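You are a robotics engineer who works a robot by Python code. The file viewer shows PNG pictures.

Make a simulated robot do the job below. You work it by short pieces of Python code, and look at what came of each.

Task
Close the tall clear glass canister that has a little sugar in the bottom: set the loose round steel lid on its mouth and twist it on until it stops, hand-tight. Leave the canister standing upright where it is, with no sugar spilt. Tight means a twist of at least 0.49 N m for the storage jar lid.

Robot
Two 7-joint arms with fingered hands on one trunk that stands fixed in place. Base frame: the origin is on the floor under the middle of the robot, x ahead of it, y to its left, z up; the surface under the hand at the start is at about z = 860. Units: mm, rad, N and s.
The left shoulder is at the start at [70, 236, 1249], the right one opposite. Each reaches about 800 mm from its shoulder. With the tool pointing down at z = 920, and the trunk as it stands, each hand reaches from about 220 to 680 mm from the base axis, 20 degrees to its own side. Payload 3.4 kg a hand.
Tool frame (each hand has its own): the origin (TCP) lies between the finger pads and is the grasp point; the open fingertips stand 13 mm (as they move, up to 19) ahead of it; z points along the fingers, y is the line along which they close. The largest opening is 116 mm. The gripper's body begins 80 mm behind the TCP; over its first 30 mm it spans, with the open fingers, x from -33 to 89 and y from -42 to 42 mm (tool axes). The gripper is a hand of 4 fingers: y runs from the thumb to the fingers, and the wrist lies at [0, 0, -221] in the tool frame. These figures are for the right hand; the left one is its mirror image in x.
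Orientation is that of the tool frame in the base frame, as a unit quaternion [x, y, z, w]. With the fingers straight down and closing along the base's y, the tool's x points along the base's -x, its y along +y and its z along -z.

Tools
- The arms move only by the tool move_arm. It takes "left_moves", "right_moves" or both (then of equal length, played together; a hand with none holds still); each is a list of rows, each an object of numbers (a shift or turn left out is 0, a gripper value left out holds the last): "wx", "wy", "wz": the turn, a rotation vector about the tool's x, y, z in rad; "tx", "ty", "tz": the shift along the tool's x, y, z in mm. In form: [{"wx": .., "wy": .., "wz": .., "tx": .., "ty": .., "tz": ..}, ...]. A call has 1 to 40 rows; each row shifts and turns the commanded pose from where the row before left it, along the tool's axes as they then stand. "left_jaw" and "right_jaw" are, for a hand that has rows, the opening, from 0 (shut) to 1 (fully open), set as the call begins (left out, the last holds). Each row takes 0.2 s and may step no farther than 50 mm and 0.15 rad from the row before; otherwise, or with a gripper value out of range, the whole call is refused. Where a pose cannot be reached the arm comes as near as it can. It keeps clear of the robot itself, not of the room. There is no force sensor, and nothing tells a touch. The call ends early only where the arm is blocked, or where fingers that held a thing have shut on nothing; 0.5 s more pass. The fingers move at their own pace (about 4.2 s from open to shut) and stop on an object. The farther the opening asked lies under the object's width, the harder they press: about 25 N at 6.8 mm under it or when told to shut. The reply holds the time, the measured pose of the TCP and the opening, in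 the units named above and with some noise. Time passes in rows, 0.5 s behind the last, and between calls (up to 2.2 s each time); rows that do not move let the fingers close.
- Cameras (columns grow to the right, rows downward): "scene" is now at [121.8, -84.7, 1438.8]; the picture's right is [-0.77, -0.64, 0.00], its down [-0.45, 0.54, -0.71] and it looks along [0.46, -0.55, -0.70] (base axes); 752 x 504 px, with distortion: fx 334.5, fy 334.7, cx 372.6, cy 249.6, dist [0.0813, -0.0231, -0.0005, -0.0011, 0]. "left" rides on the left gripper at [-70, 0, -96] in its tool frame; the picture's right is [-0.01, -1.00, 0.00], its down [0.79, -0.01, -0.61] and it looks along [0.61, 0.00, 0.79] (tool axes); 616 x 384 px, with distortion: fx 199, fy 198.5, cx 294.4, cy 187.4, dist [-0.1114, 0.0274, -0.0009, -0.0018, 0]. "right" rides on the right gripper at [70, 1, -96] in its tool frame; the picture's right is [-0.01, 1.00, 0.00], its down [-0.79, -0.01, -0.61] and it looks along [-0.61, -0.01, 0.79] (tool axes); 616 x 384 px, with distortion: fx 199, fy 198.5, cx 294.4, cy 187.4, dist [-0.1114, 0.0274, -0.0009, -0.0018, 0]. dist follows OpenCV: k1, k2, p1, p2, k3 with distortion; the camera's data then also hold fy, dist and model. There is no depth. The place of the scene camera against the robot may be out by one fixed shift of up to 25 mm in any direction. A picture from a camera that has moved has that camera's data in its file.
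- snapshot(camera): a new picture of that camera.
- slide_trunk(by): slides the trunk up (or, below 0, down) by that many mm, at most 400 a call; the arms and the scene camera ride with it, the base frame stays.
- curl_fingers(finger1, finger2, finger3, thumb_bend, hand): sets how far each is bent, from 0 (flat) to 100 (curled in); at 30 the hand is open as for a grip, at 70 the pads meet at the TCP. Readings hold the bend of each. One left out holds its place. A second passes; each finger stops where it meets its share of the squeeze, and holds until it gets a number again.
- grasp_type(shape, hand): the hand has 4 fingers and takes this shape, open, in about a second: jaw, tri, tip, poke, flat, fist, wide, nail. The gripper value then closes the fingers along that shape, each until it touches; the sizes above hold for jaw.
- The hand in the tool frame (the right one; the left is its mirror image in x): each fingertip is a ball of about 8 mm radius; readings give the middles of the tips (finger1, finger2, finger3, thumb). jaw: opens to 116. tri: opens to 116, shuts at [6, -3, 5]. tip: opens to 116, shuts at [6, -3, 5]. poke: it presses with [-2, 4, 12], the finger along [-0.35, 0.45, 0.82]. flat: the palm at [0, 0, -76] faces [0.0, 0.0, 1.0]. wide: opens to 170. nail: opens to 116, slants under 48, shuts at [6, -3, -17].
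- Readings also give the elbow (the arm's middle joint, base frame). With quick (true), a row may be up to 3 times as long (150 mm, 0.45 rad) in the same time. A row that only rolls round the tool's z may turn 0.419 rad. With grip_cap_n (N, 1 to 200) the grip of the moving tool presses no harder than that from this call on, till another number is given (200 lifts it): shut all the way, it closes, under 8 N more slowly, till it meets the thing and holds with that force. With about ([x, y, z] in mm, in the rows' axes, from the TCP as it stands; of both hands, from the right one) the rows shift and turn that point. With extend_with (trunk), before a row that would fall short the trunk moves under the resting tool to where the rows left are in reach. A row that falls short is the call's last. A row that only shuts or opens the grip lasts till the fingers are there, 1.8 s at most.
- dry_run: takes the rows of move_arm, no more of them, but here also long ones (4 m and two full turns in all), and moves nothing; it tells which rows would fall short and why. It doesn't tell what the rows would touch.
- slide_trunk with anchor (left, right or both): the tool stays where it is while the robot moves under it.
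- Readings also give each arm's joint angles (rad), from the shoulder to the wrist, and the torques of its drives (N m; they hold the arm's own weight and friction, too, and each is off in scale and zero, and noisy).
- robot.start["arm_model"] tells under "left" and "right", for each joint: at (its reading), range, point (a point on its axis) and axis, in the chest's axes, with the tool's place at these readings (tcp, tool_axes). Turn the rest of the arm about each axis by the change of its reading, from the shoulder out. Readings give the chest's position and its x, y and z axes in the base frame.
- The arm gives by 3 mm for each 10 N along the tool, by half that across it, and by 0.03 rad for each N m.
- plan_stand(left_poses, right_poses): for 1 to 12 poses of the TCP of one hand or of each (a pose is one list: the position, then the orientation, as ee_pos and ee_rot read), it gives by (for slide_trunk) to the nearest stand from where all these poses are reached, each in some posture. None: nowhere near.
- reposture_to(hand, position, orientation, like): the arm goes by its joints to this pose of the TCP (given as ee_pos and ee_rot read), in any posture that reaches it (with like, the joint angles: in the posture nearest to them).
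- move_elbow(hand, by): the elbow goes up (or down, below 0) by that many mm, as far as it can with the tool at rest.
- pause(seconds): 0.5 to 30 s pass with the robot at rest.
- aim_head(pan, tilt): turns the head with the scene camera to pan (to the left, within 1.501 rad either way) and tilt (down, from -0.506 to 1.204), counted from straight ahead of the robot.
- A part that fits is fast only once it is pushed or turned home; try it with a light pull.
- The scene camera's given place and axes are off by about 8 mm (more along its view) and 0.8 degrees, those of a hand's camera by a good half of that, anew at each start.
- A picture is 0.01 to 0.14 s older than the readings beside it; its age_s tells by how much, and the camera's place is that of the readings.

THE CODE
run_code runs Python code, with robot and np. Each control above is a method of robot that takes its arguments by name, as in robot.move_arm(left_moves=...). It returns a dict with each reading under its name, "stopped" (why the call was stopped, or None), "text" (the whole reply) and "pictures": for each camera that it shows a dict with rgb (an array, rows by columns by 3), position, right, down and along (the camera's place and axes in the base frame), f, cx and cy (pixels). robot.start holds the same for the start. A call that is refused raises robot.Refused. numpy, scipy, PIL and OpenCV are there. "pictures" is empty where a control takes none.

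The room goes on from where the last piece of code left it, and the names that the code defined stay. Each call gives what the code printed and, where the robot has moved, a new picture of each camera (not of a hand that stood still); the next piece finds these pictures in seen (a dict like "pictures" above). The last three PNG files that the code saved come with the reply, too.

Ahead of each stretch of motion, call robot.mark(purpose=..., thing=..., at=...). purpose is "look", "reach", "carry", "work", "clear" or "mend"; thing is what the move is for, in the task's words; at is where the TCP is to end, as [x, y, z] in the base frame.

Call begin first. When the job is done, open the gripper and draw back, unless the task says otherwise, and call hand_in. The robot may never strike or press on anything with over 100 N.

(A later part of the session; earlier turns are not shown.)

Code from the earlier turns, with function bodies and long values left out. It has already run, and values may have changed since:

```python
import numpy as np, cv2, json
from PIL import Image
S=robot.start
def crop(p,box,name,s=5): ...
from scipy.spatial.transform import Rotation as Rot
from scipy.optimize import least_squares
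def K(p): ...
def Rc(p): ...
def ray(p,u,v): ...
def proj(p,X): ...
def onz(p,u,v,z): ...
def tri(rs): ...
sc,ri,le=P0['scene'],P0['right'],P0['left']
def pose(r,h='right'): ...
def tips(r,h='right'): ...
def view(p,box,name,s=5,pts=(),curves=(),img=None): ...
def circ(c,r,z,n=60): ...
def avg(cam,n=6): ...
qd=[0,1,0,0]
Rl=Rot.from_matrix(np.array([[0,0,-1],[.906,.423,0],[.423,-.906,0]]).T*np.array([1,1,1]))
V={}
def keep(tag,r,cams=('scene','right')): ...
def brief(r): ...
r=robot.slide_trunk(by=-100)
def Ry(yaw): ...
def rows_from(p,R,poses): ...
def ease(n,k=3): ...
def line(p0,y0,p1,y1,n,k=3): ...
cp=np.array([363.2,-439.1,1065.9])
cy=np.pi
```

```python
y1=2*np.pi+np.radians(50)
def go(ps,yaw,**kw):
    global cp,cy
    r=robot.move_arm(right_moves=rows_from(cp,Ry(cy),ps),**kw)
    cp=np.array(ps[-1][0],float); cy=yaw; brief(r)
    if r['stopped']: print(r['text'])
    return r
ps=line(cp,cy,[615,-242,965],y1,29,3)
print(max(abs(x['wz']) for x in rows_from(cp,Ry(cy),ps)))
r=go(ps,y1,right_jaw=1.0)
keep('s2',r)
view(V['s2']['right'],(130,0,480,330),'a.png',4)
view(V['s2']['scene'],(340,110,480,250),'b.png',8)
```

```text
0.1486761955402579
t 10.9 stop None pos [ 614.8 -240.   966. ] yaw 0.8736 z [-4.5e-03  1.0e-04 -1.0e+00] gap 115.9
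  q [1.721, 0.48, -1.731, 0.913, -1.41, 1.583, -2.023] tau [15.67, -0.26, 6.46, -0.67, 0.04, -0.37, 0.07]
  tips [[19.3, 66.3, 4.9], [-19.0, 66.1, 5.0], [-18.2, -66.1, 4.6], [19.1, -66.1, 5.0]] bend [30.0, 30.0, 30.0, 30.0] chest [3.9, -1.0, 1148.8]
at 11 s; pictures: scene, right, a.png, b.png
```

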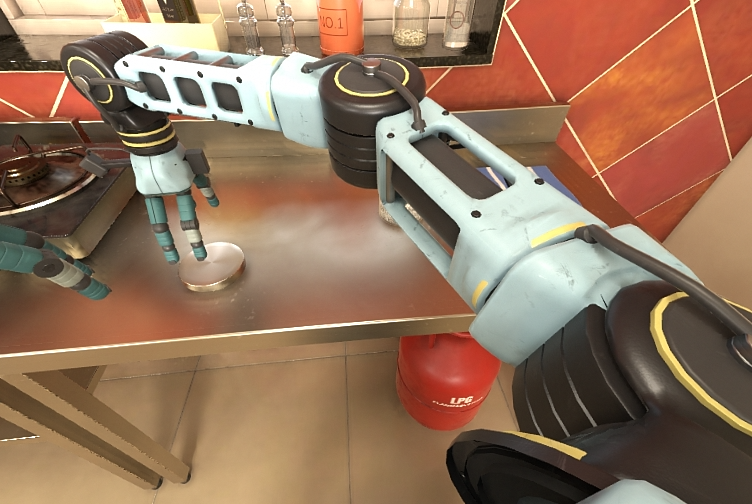

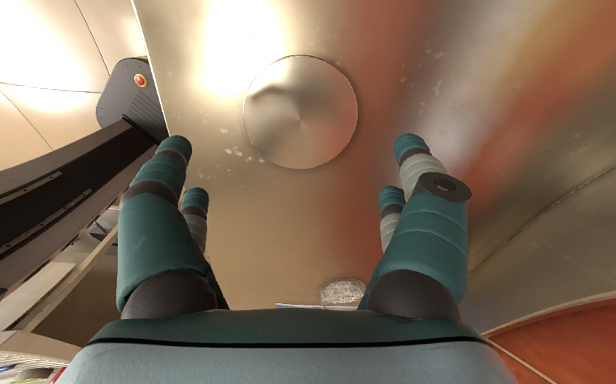

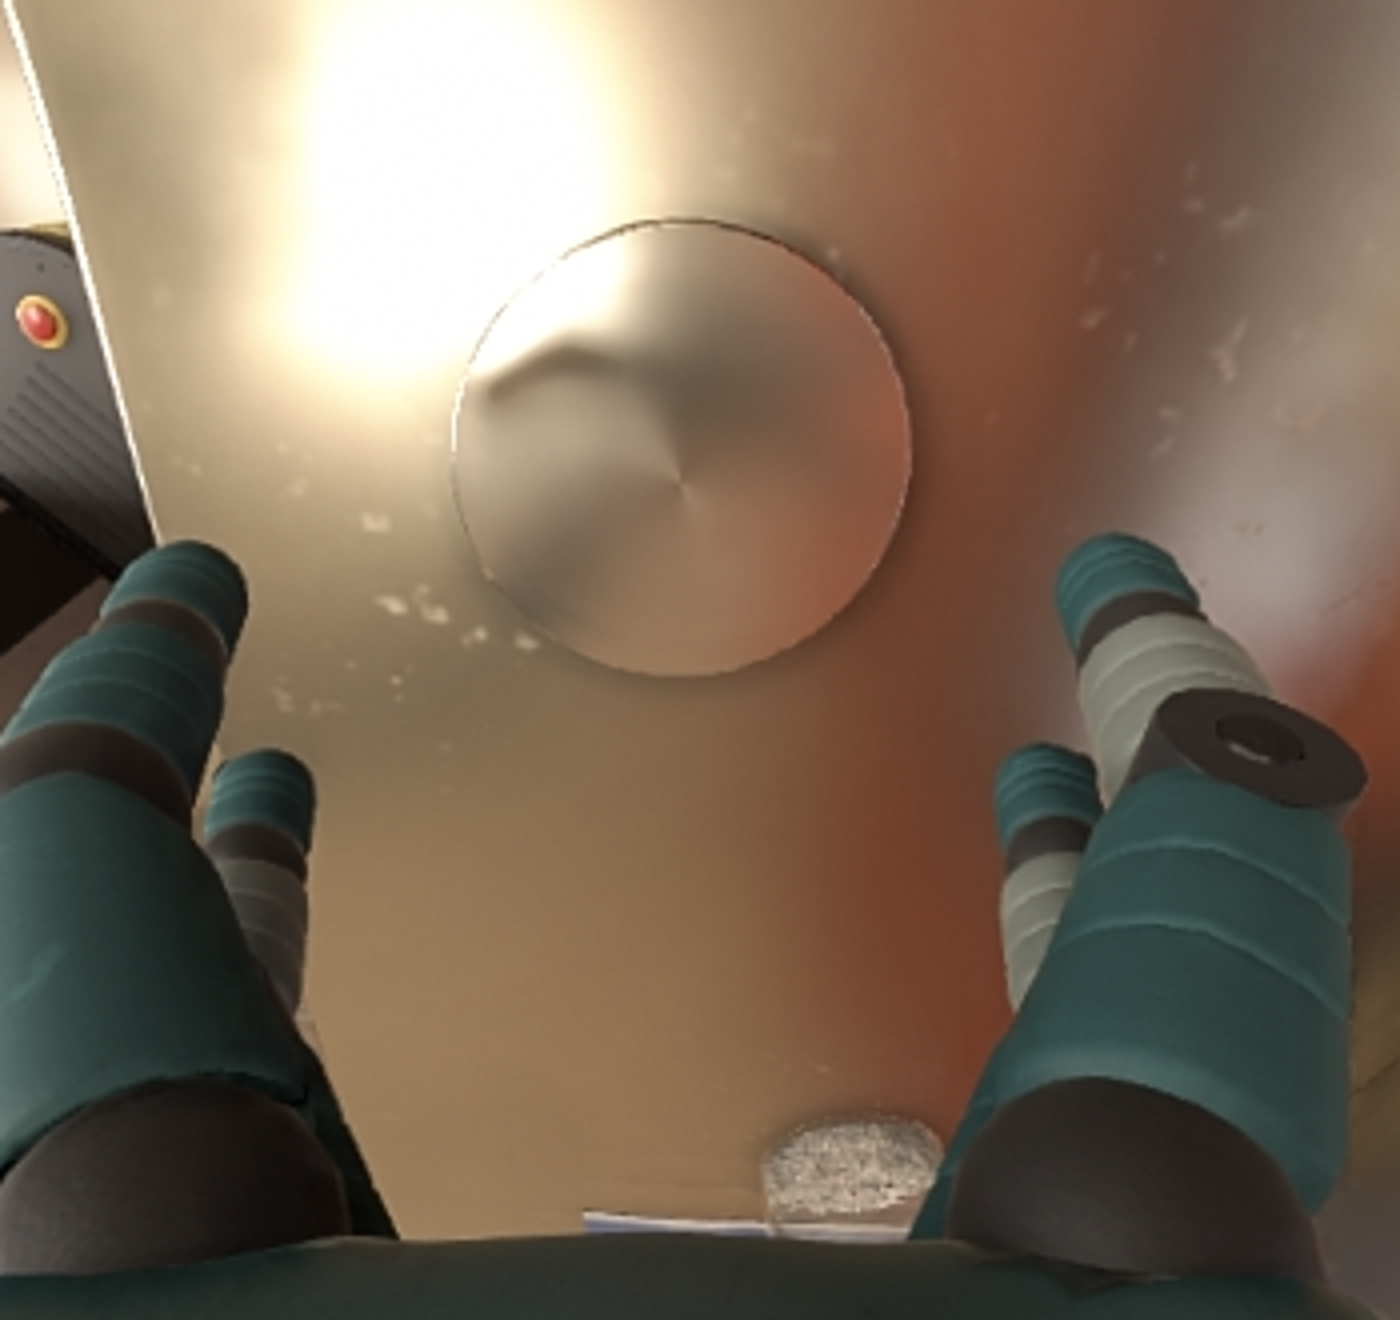

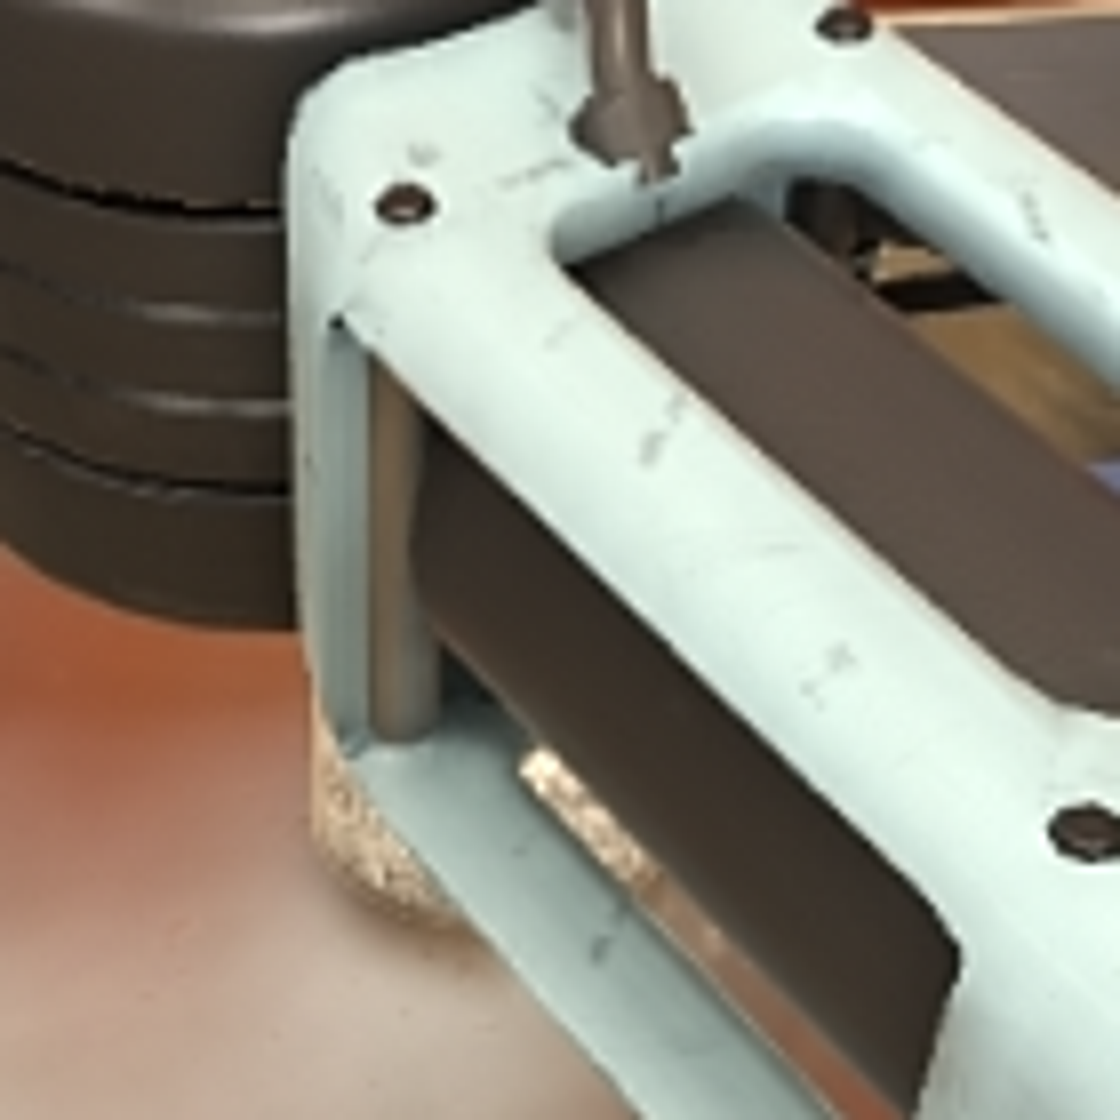

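```python
def hp(p,s=2.5,g=8):
    a=p['rgb'].astype(np.float32)[...,1:].mean(2); d=cv2.GaussianBlur(a,(0,0),.6)-cv2.medianBlur(a.astype(np.uint8),9)
    return np.repeat(np.clip(100+g*d,0,255).astype(np.uint8)[...,None],3,2)
def ortho(p,z=860,x0=250,x1=800,y0=-750,y1=-100,s=1.0,img=None):
    xs=np.arange(x0,x1,1/s);ys=np.arange(y1,y0,-1/s);X,Y=np.meshgrid(xs,ys)
    W=np.c_[X.ravel(),Y.ravel(),np.full(X.size,z)]
    uv=proj(p,W).reshape(*X.shape,2).astype(np.float32)
    return cv2.remap(p['rgb'] if img is None else img,uv[...,0],uv[...,1],cv2.INTER_CUBIC)
vs=[('s0','right'),('s1','right'),('s2','right'),('s0','scene'),('s1','scene'),('s1','left')]
O=[ortho(V[t][c],img=hp(V[t][c])) for t,c in vs]
Image.fromarray(np.vstack([np.hstack(O[:3]),np.hstack(O[3:])])).save('a.png')
for z in(870,875,880): print(onz(V['s2']['right'],130+683/4-.5,484/4-.5,z),onz(V['s0']['right'],372.75,195.75,z))
for t in V:
    p,R=pose(V[t]['r']); c=V[t]['right']; print(R.inv().apply(c['position']-p), R.inv().apply(c['along']), V[t]['scene']['position'],V[t]['scene']['along'])
```

```text
[ 622.12614925 -240.22759863  870.        ] [ 621.59277839 -237.95411034  870.        ]
[ 623.12702986 -238.8455071   875.        ] [ 617.40676483 -240.53224274  875.        ]
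[ 624.12791048 -237.46341556  880.        ] [ 613.22075126 -243.11037514  880.        ]
[ 68.58766342  -0.11233658 -93.76342467] [-0.60798917 -0.00638917  0.79397442] [ 121.8  -84.7 1438.8] [ 0.4556 -0.5477 -0.7017]
[ 69.69065842   1.29065842 -95.25841868] [-0.60748978 -0.00618978  0.79427582] [ 121.5  -84.5 1338.9] [ 0.4556 -0.5478 -0.7017]
[ 69.6947814    0.81048021 -96.39746142] [-0.60827094 -0.00457825  0.79371415] [ 123.3  -83.5 1339.2] [ 0.4546 -0.5484 -0.7018]
at 11 s; pictures: a.png
```

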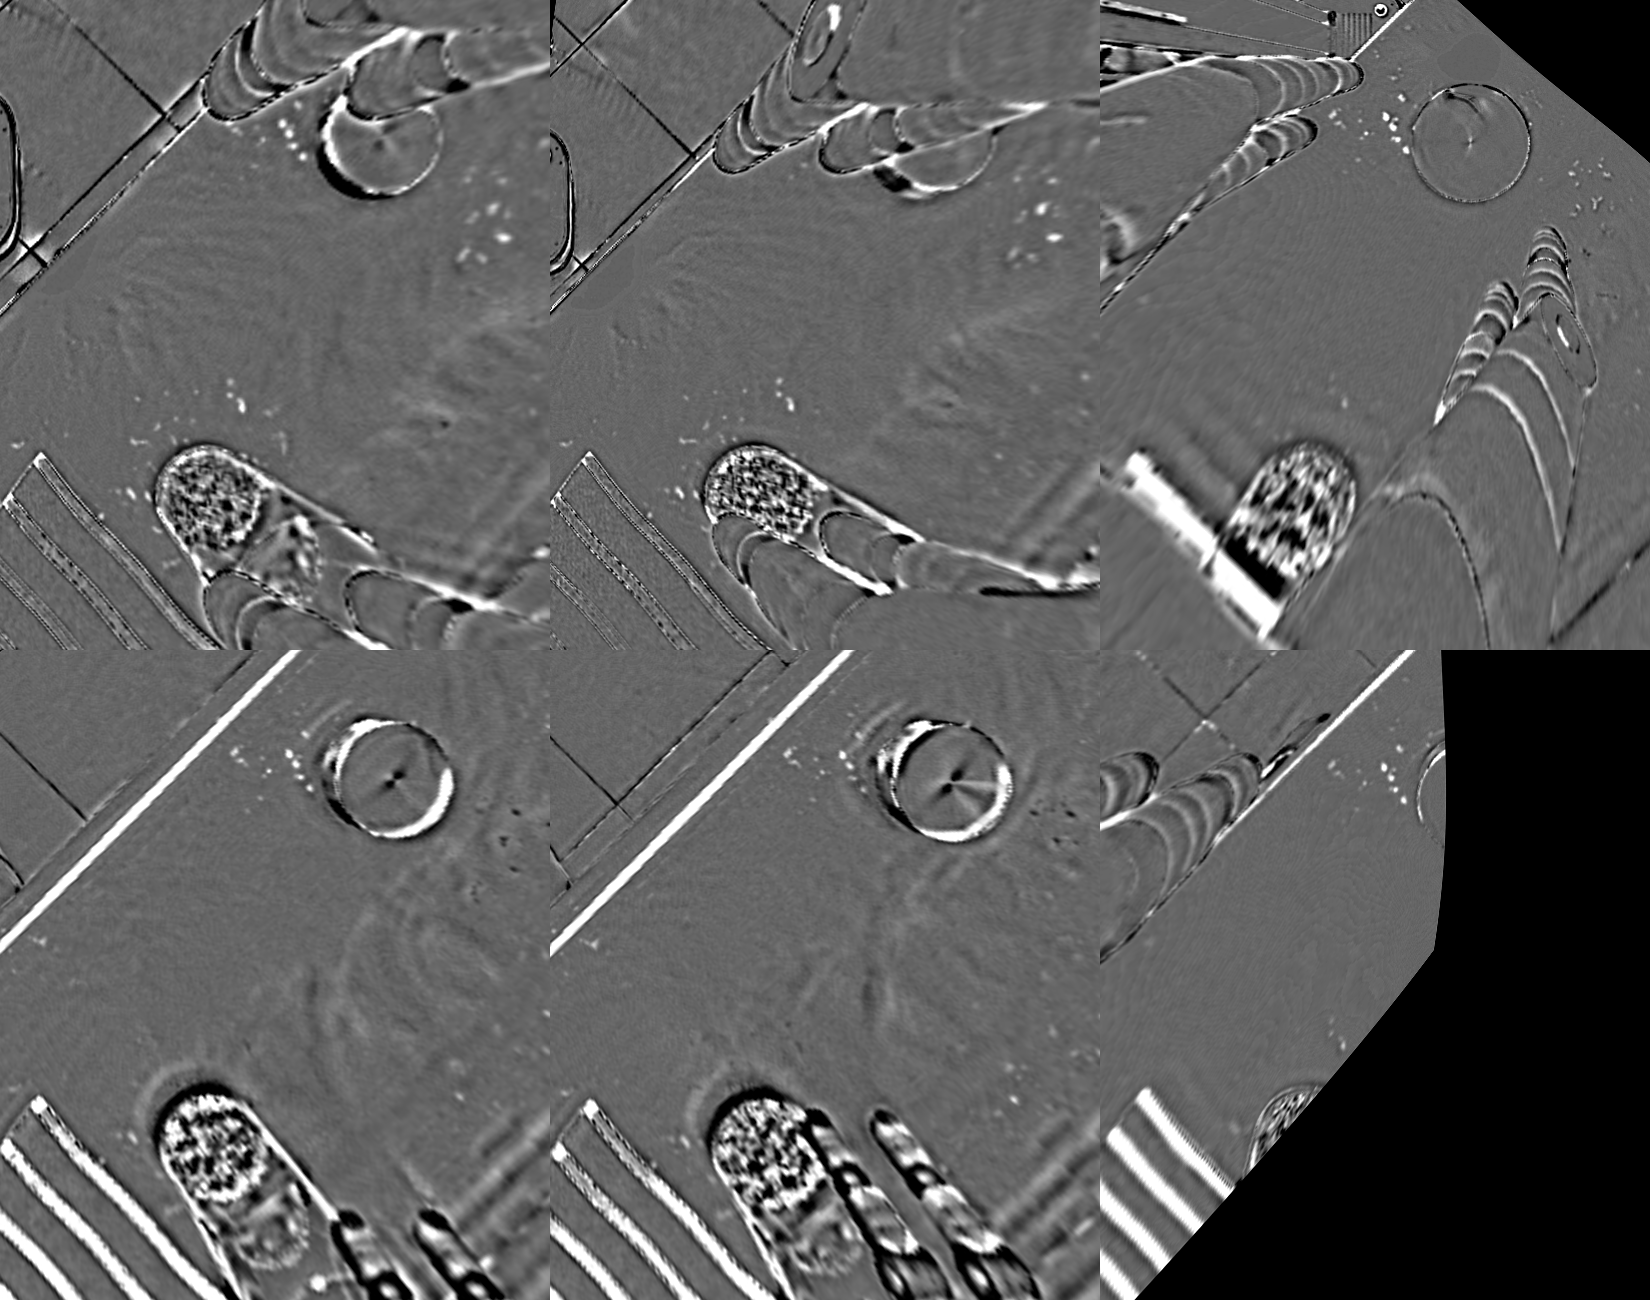

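```python
def refine(p,uv,rad=2.2):
    a=p['rgb'].astype(np.float32)[...,1:].mean(2); d=cv2.GaussianBlur(a,(0,0),.6)-cv2.medianBlur(a.astype(np.uint8),11)
    u,v=uv
    for _ in range(10):
        x=np.arange(int(u)-5,int(u)+7);y=np.arange(int(v)-5,int(v)+7);X,Y=np.meshgrid(x,y)
        w=np.clip(d[Y,X]-1.5,0,None)*np.exp(-((X-u)**2+(Y-v)**2)/(2*(rad*.7)**2))
        u,v=(w*X).sum()/w.sum(),(w*Y).sum()/w.sum()
    return np.array([u,v])
F={('s0','right'):dict(A=(282,121),B=(289,132),C=(292,145),D=(303,157),E=(241,406),F=(131,494),G=(495,208),H=(503,238),I=(230,397)),
('s1','right'):dict(E=(241,407),F=(131,494),G=(492,209),H=(504,238),I=(229,395)),
('s2','right'):dict(A=(288,116),B=(294,126),C=(296,139),D=(306,150),E=(245,404),G=(497,204)),
('s0','scene'):dict(A=(289,104),B=(297,115),C=(299,128),D=(311,139),F=(132,489)),
('s1','scene'):dict(A=(293,106),B=(300,117),C=(302,129),F=(135,492)),
('s1','left'):dict(A=(283,115),B=(291,126),C=(293,138),D=(303,152),E=(242,396)),
('s0','left'):dict(A=(283,115),B=(291,126),C=(293,138),D=(303,152),E=(242,396))}
OBS=[]
for (t,c),d in F.items():
    for n,(u,v) in d.items():
        g=proj(V[t][c],[250+u,-100-v,860])[0]; q=refine(V[t][c],g); OBS.append((t,c,n,q,.35))
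def px(box,s,u,v): return np.array([box[0]+(u+.5)/s-.5,box[1]+(v+.5)/s-.5])
OBS+=[('s0','scene','lid',px((180,255),9,430,377),.4),('s1','scene','lid',px((130,60),3,243,606),.5),('s0','right','lid',px((150,80),4,893,465),.6),('s2','right','lid',px((130,0),4,683,484),.4)]
OBS+=[('s1','right','cloth',px((0,0),3,617,131),.6),('s2','right','cloth',px((130,0),4,584,1211),.7),('s1','scene','cloth',px((130,60),3,982,591),.7),('s0','scene','cloth',px((0,0),2,897,580),.7),('s0','left','cloth',px((370,0),4,466,683),.8)]
# finger tip silhouettes in hand cam: (tip idx, pixel, direction)
TS=[(3,0,+1,px((130,0),4,248,0)[0]),(0,0,-1,px((130,0),4,1056,0)[0]),(2,0,+1,px((130,0),4,315,0)[0]),(1,0,-1,px((130,0),4,995,0)[0]),
    (3,1,-1,540.5/4-.5),(0,1,-1,533.5/4-.5),(2,1,-1,748.5/4-.5),(1,1,-1,743.5/4-.5)]
ST=[('s0','right',1,px((340,130),7,118,452)),('s0','right',0,px((340,130),7,271,524)),('s0','right',2,px((340,130),7,516,181)),('s0','right',3,px((340,130),7,660,234)),('s0','left',3,px((0,220),7,690,497))]
camT=dict(V['s2']['right']); p_,R_=pose(V['s2']['r'])
camT['position']=np.array([69.7,0.9,-95.9])
for k in('right','down','along'): camT[k]=np.mean([pose(V[t]['r'])[1].inv().apply(V[t]['right'][k]) for t in V],0)
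def adj(p,d,w,local=True,d2=np.zeros(3),w2=np.zeros(3)):
    q=dict(p); M=Rc(p).T; U,_,Wt=np.linalg.svd(M); M=U@Wt
    q['position']=p['position']+M@d+d2; M2=Rot.from_rotvec(w2).as_matrix()@M@Rot.from_rotvec(w).as_matrix()
    q['right'],q['down'],q['along']=M2.T; return q
sph=np.random.RandomState(0).randn(1500,3); sph/=np.linalg.norm(sph,axis=1)[:,None]
class Par:
    def __init__(s): s.ix={}; s.x=[]; s.sig=[]
    def add(s,n,v,sig):
        v=np.atleast_1d(v); s.ix[n]=slice(len(s.x),len(s.x)+len(v)); s.x+=list(v); s.sig+=list(np.broadcast_to(sig,len(v)))
def ba(extra=None,addp=None,views=()):
    P=Par()
    for c,a,b in(('right',3,.005),('left',3,.005),('scene',15,.01)): P.add(c+'d',np.zeros(3),a);P.add(c+'w',np.zeros(3),b)
    vw=sorted({(t,c) for t,c,*_ in OBS}|set(views))
    for t,c in vw: P.add((t,c,'d'),np.zeros(3),.6);P.add((t,c,'w'),np.zeros(3),.0015)
    P.add('zt',860.,10);P.add('rt',8.5,1)
    for t,c,n,q,s in OBS:
        if n not in P.ix:
            X=onz(V[t][c],*q,875 if n=='lid' else 860); P.add(n,X if len(n)>2 else X[:2],100)
    if addp: addp(P)
    x0=np.array(P.x);sg=np.array(P.sig)
    def G(y): x=x0+y*sg; return {n:x[i] for n,i in P.ix.items()}
    def cam(g,t,c): return adj(V[t][c],g[c+'d'],g[c+'w'],True,g.get((t,c,'d'),np.zeros(3)),g.get((t,c,'w'),np.zeros(3)))
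    def res(y,show=False):
        g=G(y);o=[y];C={k:cam(g,*k) for k in vw}
        for t,c,n,q,s in OBS:
            X=g[n] if len(n)>2 else np.r_[g[n],g['zt']]; e=proj(C[t,c],X)[0]-q; o.append(e/s)
            if show and np.abs(e).max()>.7: print(t,c,n,e.round(2))
        ct=adj(camT,g['rightd'],g['rightw']); tp=np.array(S['right_fingertips'])
        U=[]
        for i in range(4):
            d=tp[i]-ct['position'];d/=np.linalg.norm(d);a=np.cross(d,[0,1,0]);a/=np.linalg.norm(a);b=np.cross(d,a);th=np.linspace(0,6.283,120)[:,None]
            U.append(proj(ct,tp[i]+g['rt']*(a*np.cos(th)+b*np.sin(th))))
        e=np.array([sgn*np.max(sgn*U[i][:,ax])-val for i,ax,sgn,val in TS]); o.append(e/np.array([.8]*4+[1.5]*4))
        if show: print('tips',e.round(2))
        for t,h,i,q in ST:
            if h=='left':
                e=min((proj(C[t,'scene'],X)[0]-q for X in tips(V[t]['r'],h)[2:3]),key=np.linalg.norm)
            else: e=proj(C[t,'scene'],tips(V[t]['r'],h)[i])[0]-q
            o.append(e/(1. if h=='right' else 2.5))
            if show: print('scene tip',t,h,i,e.round(2))
        if extra: o.append(extra(g,C,show))
        return np.concatenate(o)
    sol=least_squares(res,np.zeros(len(x0)),loss='soft_l1',f_scale=2,x_scale='jac',max_nfev=40); res(sol.x,True)
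    cov=np.linalg.inv(sol.jac.T@sol.jac); sd=np.sqrt(np.diag(cov))*sg
    g=G(sol.x)
    for n in g:
        if isinstance(n,str) and len(n)>1: print(n,g[n].round(4 if n[-1]=='w' else 1),'+-',sd[P.ix[n]].round(4 if n[-1]=='w' else 1))
    return g,(lambda t,c:cam(g,t,c))
g,CAM=ba()
c=CAM('s2','right')
Q=np.array([onz(c,*px((130,0),4,u,v),g['lid'][2]-1) for u,v in[(452,450),(912,450),(683,678),(683,221),(520,620),(845,620)]]);print(np.linalg.norm(Q[:,:2]-g['lid'][:2],axis=1))
L=g['lid']
view(c,(230,40,370,180),'a.png',6,curves=[proj(c,circ(L,54,L[2])),proj(c,circ(L,54,g['zt'][0]))])
c=CAM('s1','scene');view(c,(165,230,255,305),'b.png',10,curves=[proj(c,circ(L,54,L[2])),proj(c,circ(L,54,g['zt'][0]))])
```

```text
s0 right lid [-1.34  0.86]
tips [ 0.19  0.14 -0.19 -0.33 -0.03 -0.76  0.22  0.22]
scene tip s0 right 1 [-0.23 -0.46]
scene tip s0 right 0 [0.26 0.34]
scene tip s0 right 2 [ 0.04 -0.35]
scene tip s0 right 3 [0.15 0.21]
scene tip s0 left 3 [-3.43  0.48]
rightd [0.3 2.4 1.1] +- [0.5 0.9 1.1]
rightw [0.0027 0.0028 0.0029] +- [0.0022 0.0024 0.003 ]
leftd [-2.7  0.5 -2.2] +- [1.3 2.  2.2]
leftw [-0.0013  0.007   0.0031] +- [0.004  0.0033 0.0035]
scened [ 3.5  1.2 24.7] +- [2.1 2.4 1.6]
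scenew [0.0025 0.0043 0.004 ] +- [0.0044 0.0035 0.0028]
zt [859.2] +- [1.5]
rt [7.7] +- [0.5]
lid [ 622.5 -240.8  875.8] +- [0.7 0.8 1.8]
cloth [ 291.1 -550.1  860.4] +- [1.  1.4 2.1]
[54.5236292  54.70607841 55.15526421 54.89490599 56.17819698 57.30073621]
at 11 s; pictures: a.png, b.png
```

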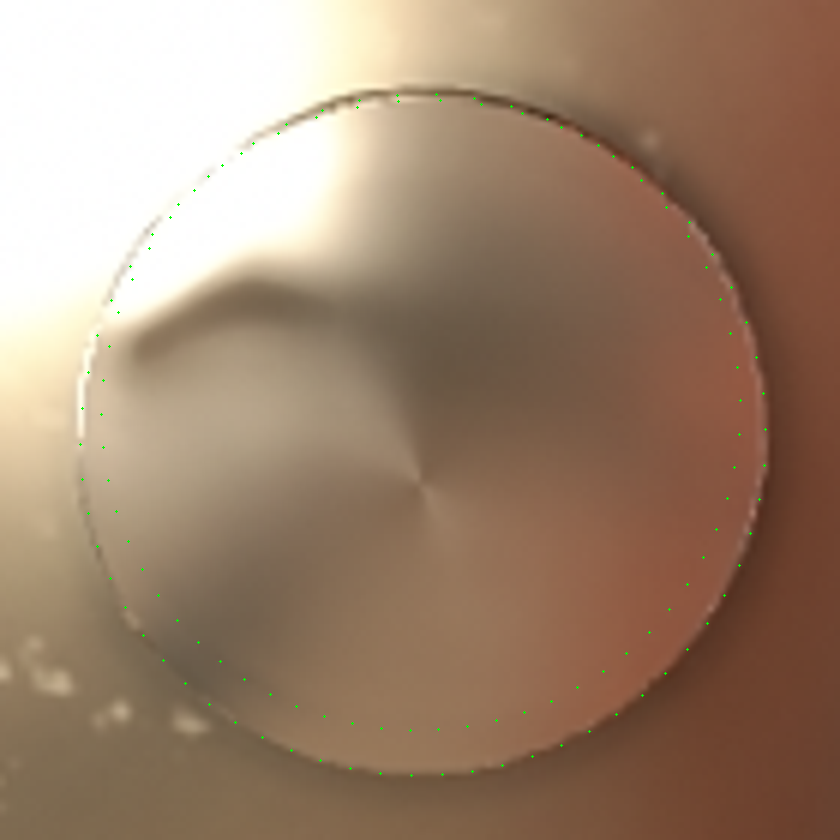

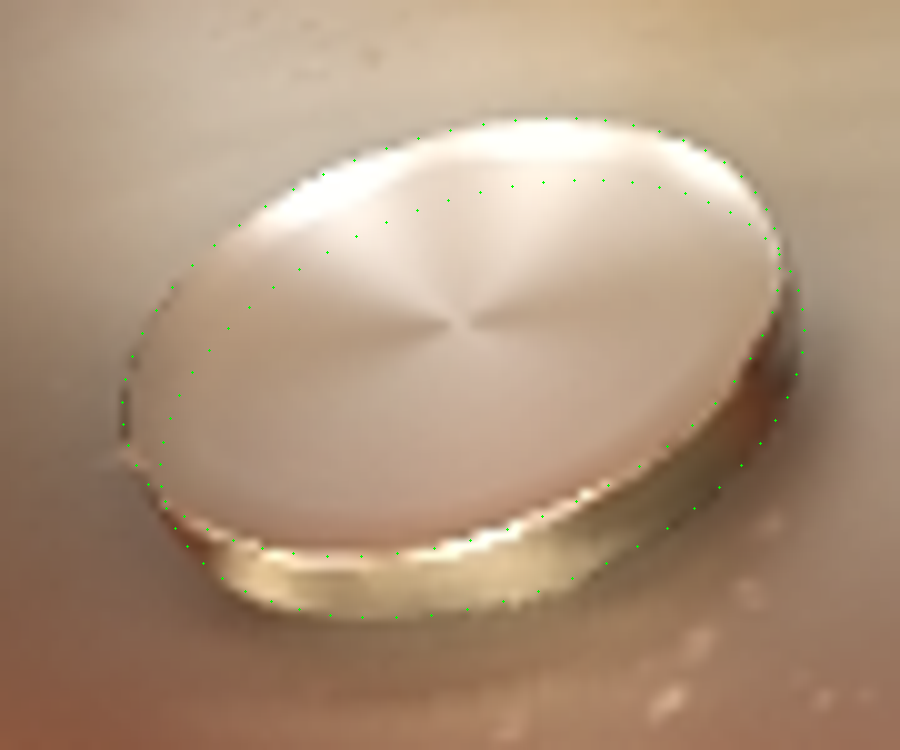

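```python
off=pose(r)[0]-cp; print(off)
tgt=np.array([622.5,-240.8,877.5])
robot.mark(purpose='reach',thing='round steel lid',at=tgt.tolist())
e=ease(7,3); T=tgt-off
ps=[(np.r_[cp[:2]+(T-cp)[:2]*min(1,s/.6),cp[2]+(T-cp)[2]*s],Ry(cy)) for s in e]
r=go(ps,cy)
keep('s3',r)
c=CAM('s3','right');view(c,(130,30,480,280),'a.png',4,curves=[proj(c,circ(L,54.3,L[2])),proj(c,circ(L,54.3,g['zt'][0]))],pts=proj(c,L))
c=CAM('s3','scene');view(c,(155,205,265,305),'b.png',9,curves=[proj(c,circ(L,54.3,L[2])),proj(c,circ(L,54.3,g['zt'][0]))],pts=proj(c,tips(r)))
```

```text
[-0.2  2.   1. ]
t 12.6 stop None pos [ 621.  -242.7  878.8] yaw 0.8736 z [-6.3e-03 -7.0e-04 -1.0e+00] gap 115.9
  q [1.562, 0.442, -1.754, 0.836, -1.45, 1.431, -2.059] tau [15.3, 0.4, 6.24, -0.26, -0.03, -0.45, 0.05]
  tips [[19.3, 66.3, 4.9], [-19.0, 66.1, 5.0], [-18.2, -66.1, 4.6], [19.1, -66.1, 5.0]] bend [30.0, 30.0, 30.0, 30.0] chest [4.0, -1.0, 1148.8]
at 13 s; pictures: scene, right, a.png, b.png
```

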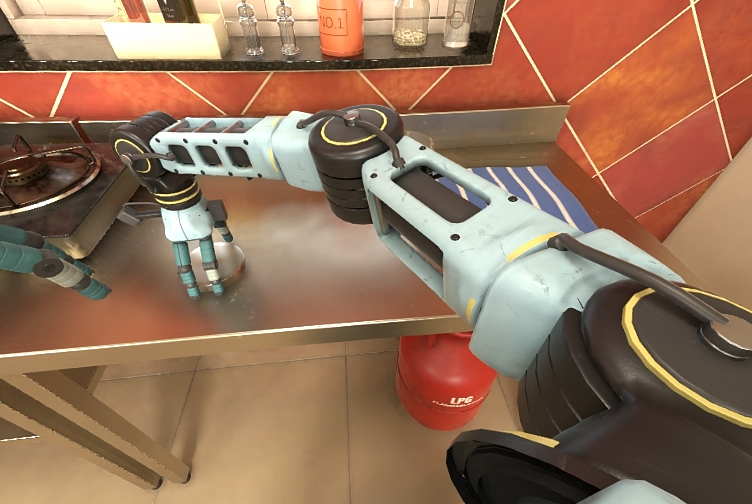

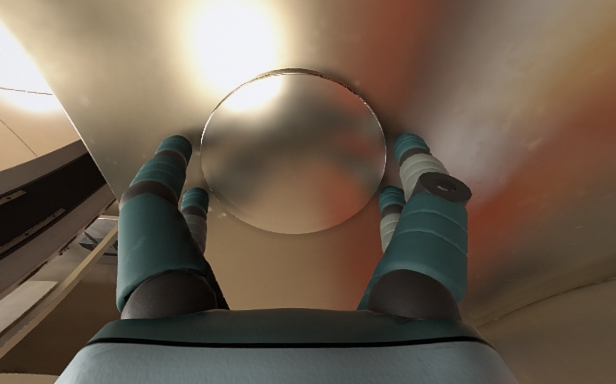

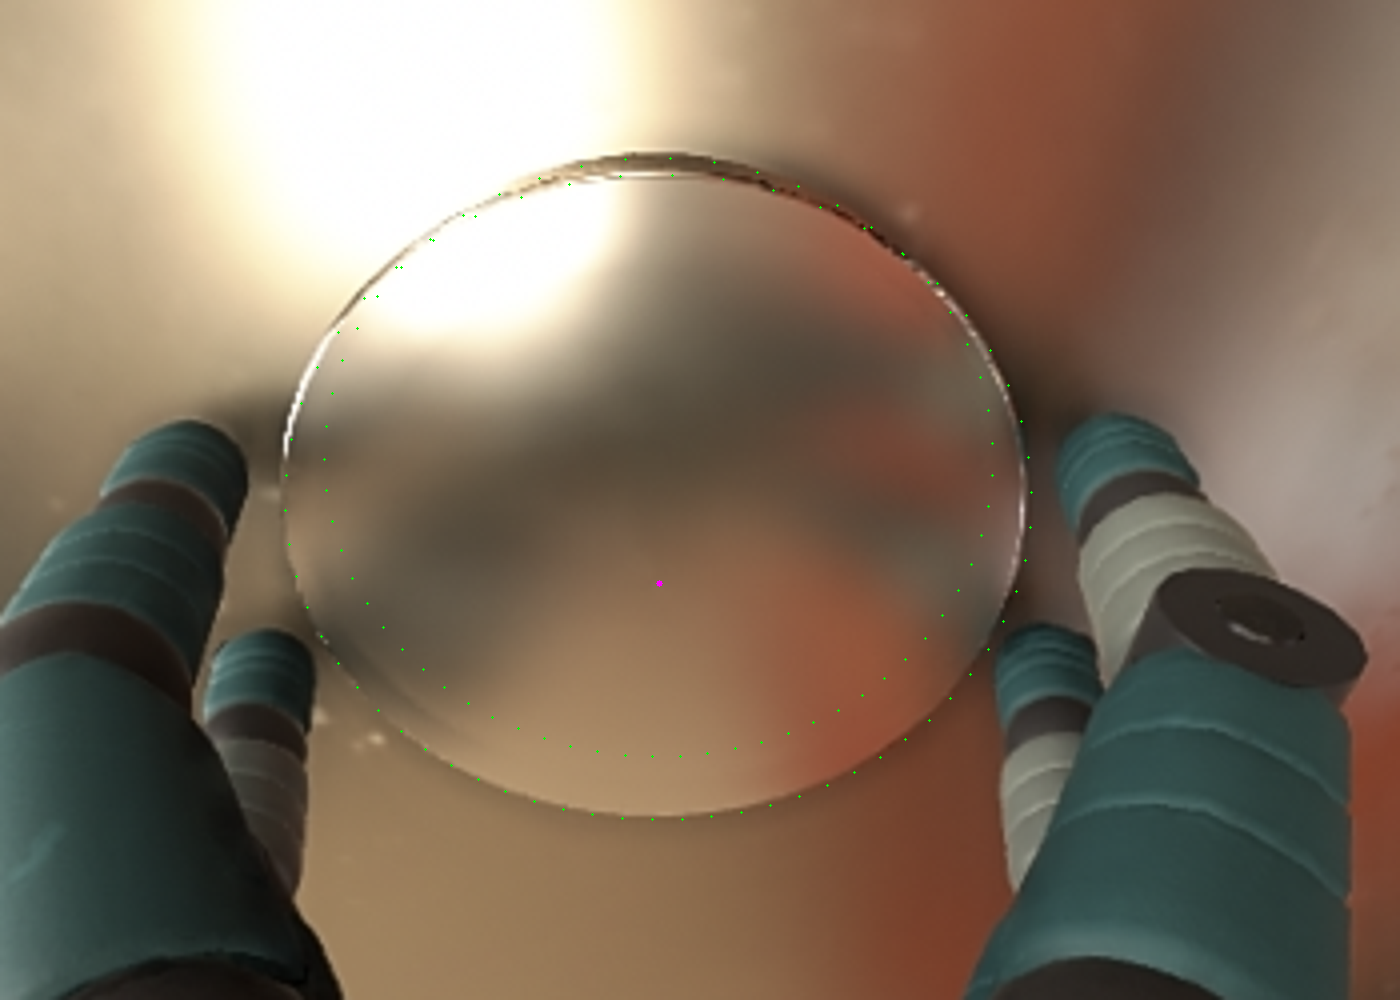

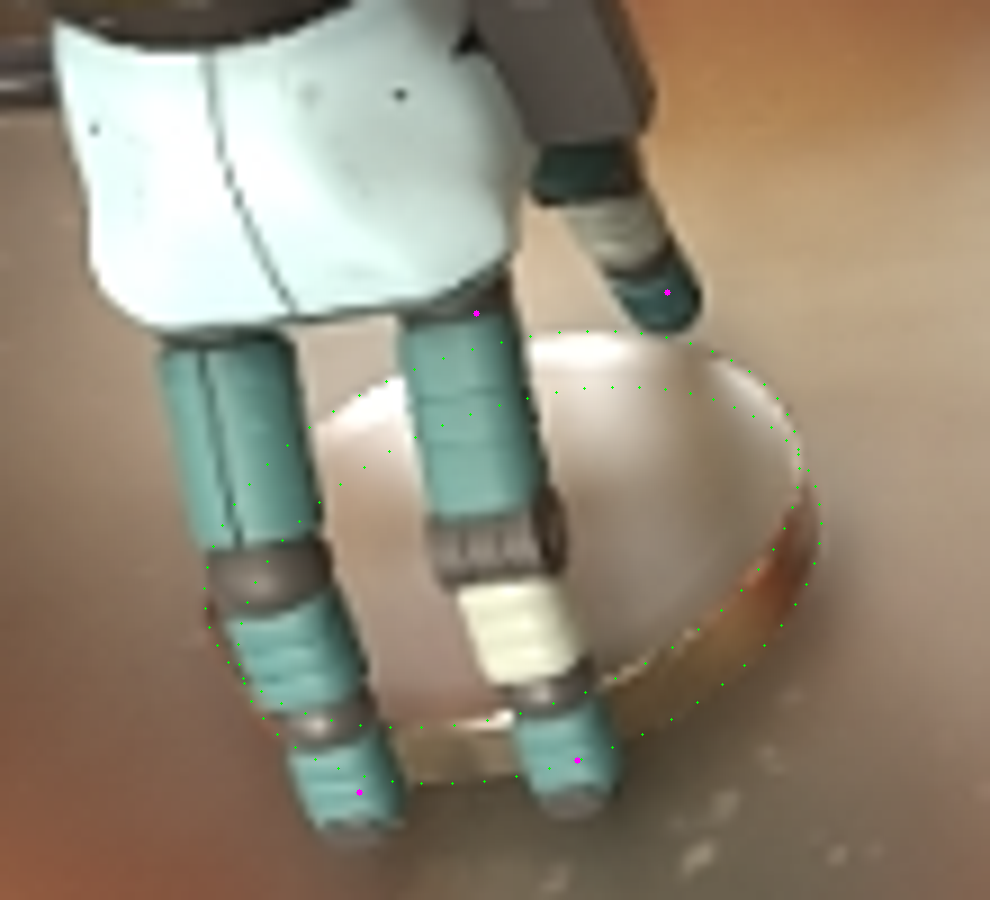

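```python
T=cp+np.array([1.5,1.9,-1.6])
r=go([(T,Ry(cy))]*5,cy,right_jaw=0.0)
print(r['text'])
keep('s4',r)
c=CAM('s4','right');view(c,(130,30,480,280),'a.png',4,curves=[proj(c,circ(L,54.3,L[2])),proj(c,circ(L,54.3,g['zt'][0]))],pts=proj(c,L))
c=CAM('s4','scene');view(c,(155,205,265,305),'b.png',9,curves=[proj(c,circ(L,54.3,L[2])),proj(c,circ(L,54.3,g['zt'][0]))],pts=proj(c,tips(r)))
print(tips(r))
```

```text
t 13.9 stop None pos [ 622.5 -238.7  876.7] yaw 0.8736 z [-4.5e-03  1.0e-04 -1.0e+00] gap 97.7
  q [1.559, 0.428, -1.754, 0.817, -1.449, 1.429, -2.065] tau [16.13, -0.51, 5.99, -0.58, 0.01, -0.37, -0.01]
  tips [[18.6, 55.7, 4.8], [-18.5, 56.7, 5.0], [-19.4, -56.0, 4.9], [20.3, -53.7, 4.5]] bend [37.0, 36.0, 37.0, 37.0] chest [3.9, -0.9, 1148.8]
time: 13.9
left_ee_pos: [473.1, -28.9, 1071.0]
left_ee_rot: [0.0, 1.0, 0.001, -0.001]
left_finger_gap: 116.1
left_shape: jaw
left_bend: [30.0, 30.0, 30.0, 30.0]
left_fingertips: [[-19.4, 65.9, 5.4], [18.1, 65.9, 4.7], [18.3, -65.4, 4.7], [-18.9, -66.0, 5.5]]
left_joint angles: [2.192, 0.058, -1.951, 1.26, -0.88, 1.491, -0.518]
left_joint torques: [12.43, 2.43, 3.58, -1.72, -0.24, -0.01, 0.14]
left_elbow: [301.9, 225.5, 1298.9]
right_ee_pos: [622.5, -238.7, 876.7]
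right_ee_rot: [0.906, 0.423, -0.002, -0.001]
right_finger_gap: 97.7
right_shape: jaw
right_bend: [37.0, 36.0, 37.0, 37.0]
right_fingertips: [[18.6, 55.7, 4.8], [-18.5, 56.7, 5.0], [-19.4, -56.0, 4.9], [20.3, -53.7, 4.5]]
right_joint angles: [1.559, 0.428, -1.754, 0.817, -1.449, 1.429, -2.065]
right_joint torques: [16.13, -0.51, 5.99, -0.58, 0.01, -0.37, -0.01]
right_elbow: [330.7, -327.7, 1142.4]
right joints allow a turn about the tool's z of: [5.061, -0.873]
trunk travel left (down, up): [-655.0, 285.0]
chest position: [3.9, -0.9, 1148.8]
chest axes: [[1.0, 0.0, -0.0035], [0.0, 1.0, 0.0008], [0.0035, -0.0008, 1.0]]
head pan, tilt: [-0.876, 0.775]
[[ 677.12301209 -260.20222851  871.65314762]
 [ 654.06864919 -289.28721206  871.55273233]
 [ 567.0899831  -217.61731498  872.05022375]
 [ 594.34451404 -188.6578393   872.33184672]]
at 14 s; pictures: scene, right, a.png, b.png
```

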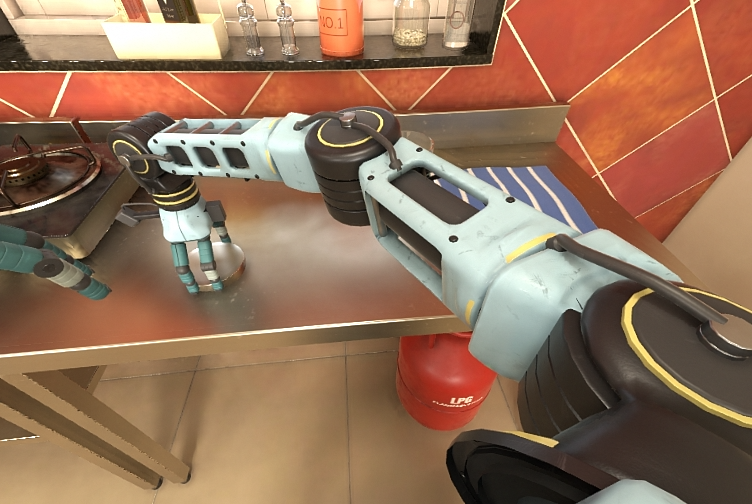

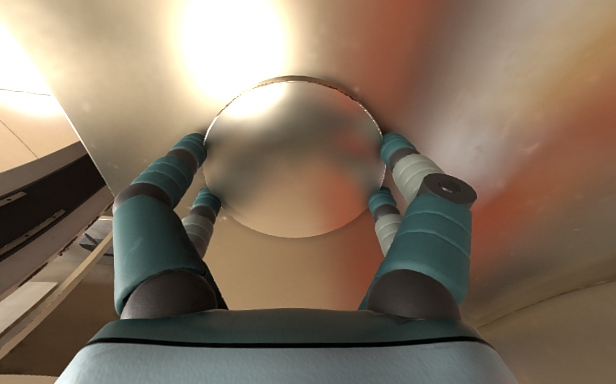

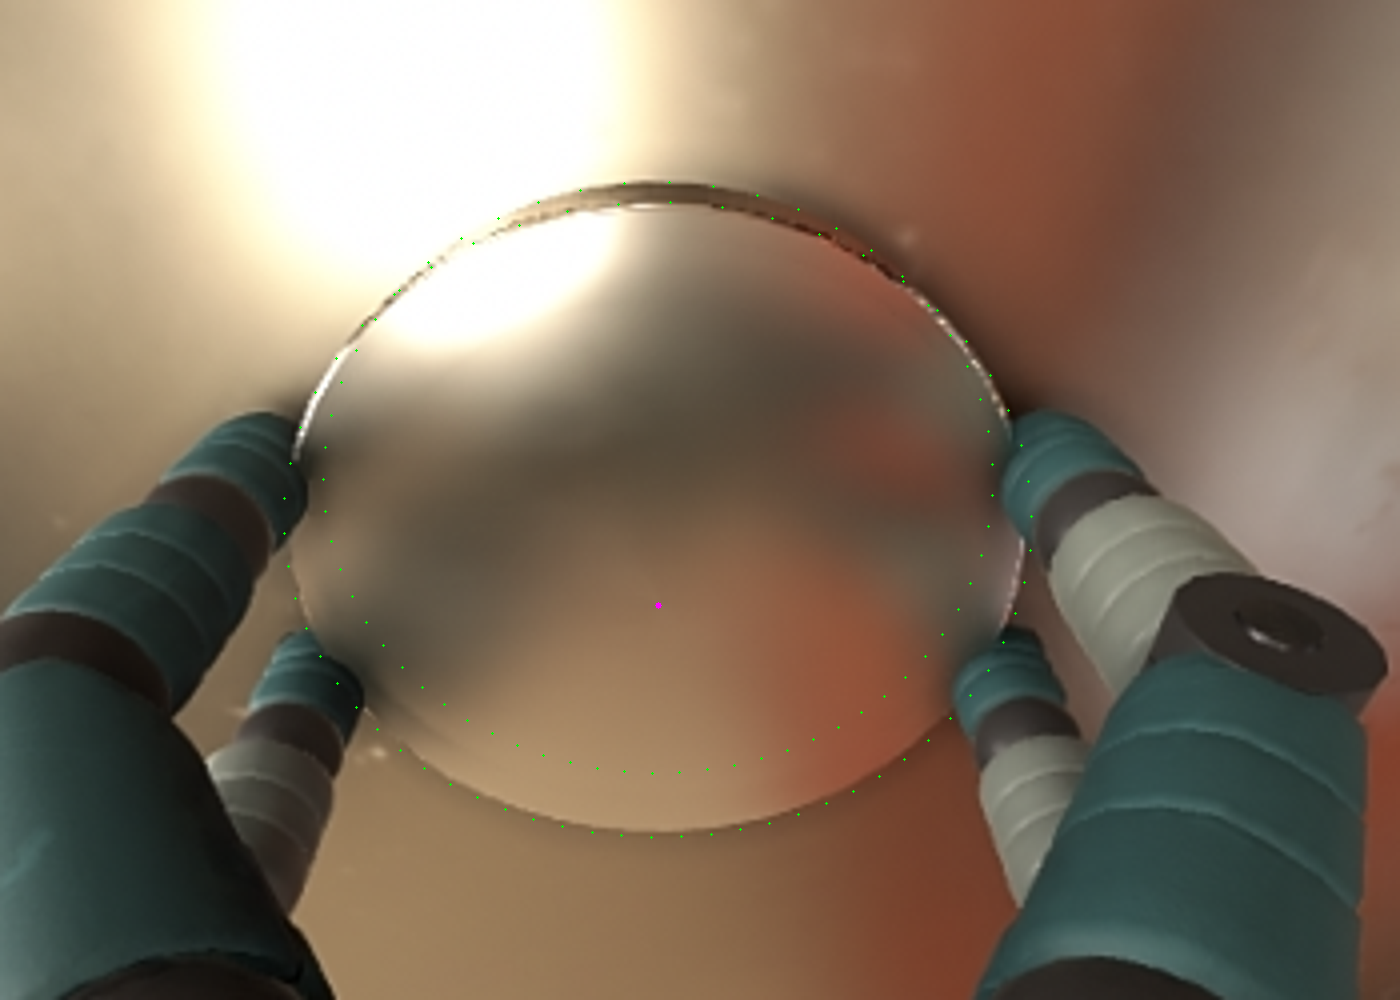

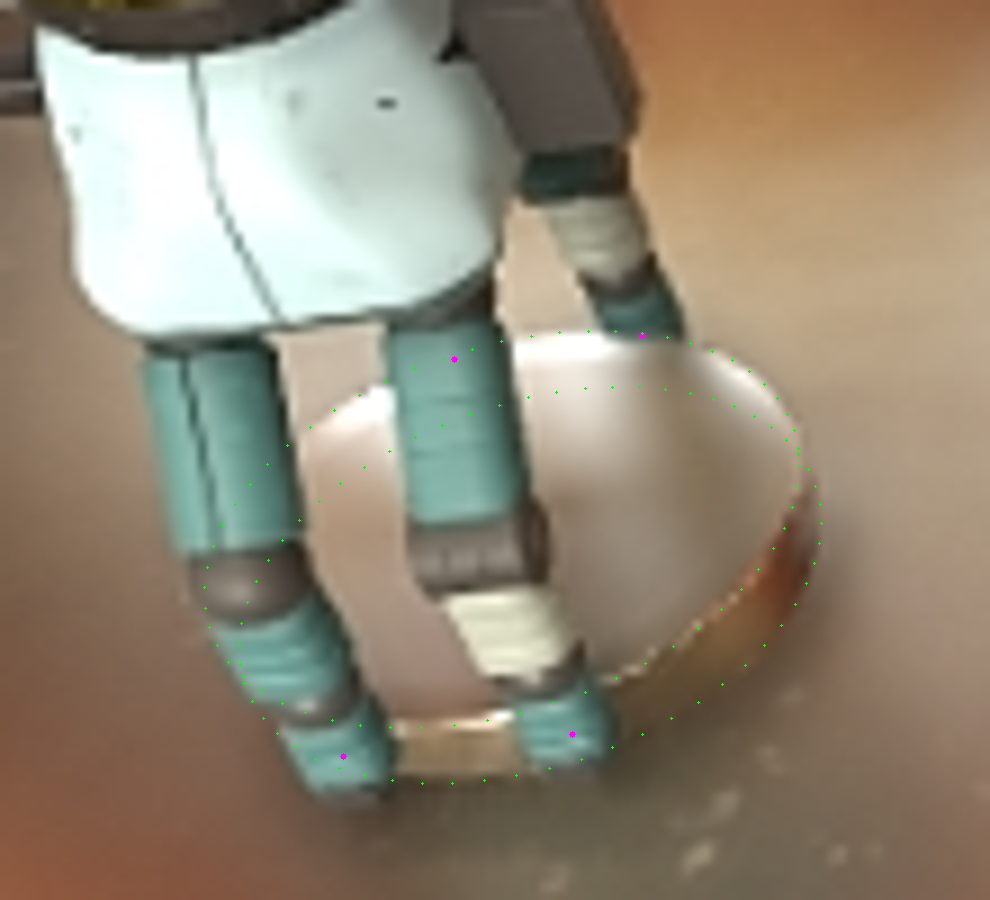

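```python
c=CAM('s4','right')
def ball(c,X,r=8,n=24):
    d=X-c['position'];d/=np.linalg.norm(d);a=np.cross(d,[.3,1,0.1]);a/=np.linalg.norm(a);b=np.cross(d,a);th=np.linspace(0,6.283,n)[:,None]
    return proj(c,X+r*(a*np.cos(th)+b*np.sin(th)))
ct=adj(camT,g['rightd'],g['rightw'])
a=view(c,(160,115,245,235),'a.png',9,curves=[ball(ct,np.array(x)) for x in r['right_fingertips']])
b=view(c,(345,115,430,235),'a.png',9,curves=[ball(ct,np.array(x)) for x in r['right_fingertips']])
Image.fromarray(np.hstack([a,b])).save('a.png')
O=[ortho(CAM(t,'right'),859.2,480,780,-380,-100,2,img=hp(V[t]['right'])) for t in('s2','s3','s4')]
Image.fromarray(np.hstack(O)).save('b.png')
view(V['s0']['scene'],(365,165,440,270),'c.png',12);
```

```text
at 14 s; pictures: a.png, b.png, c.png
```

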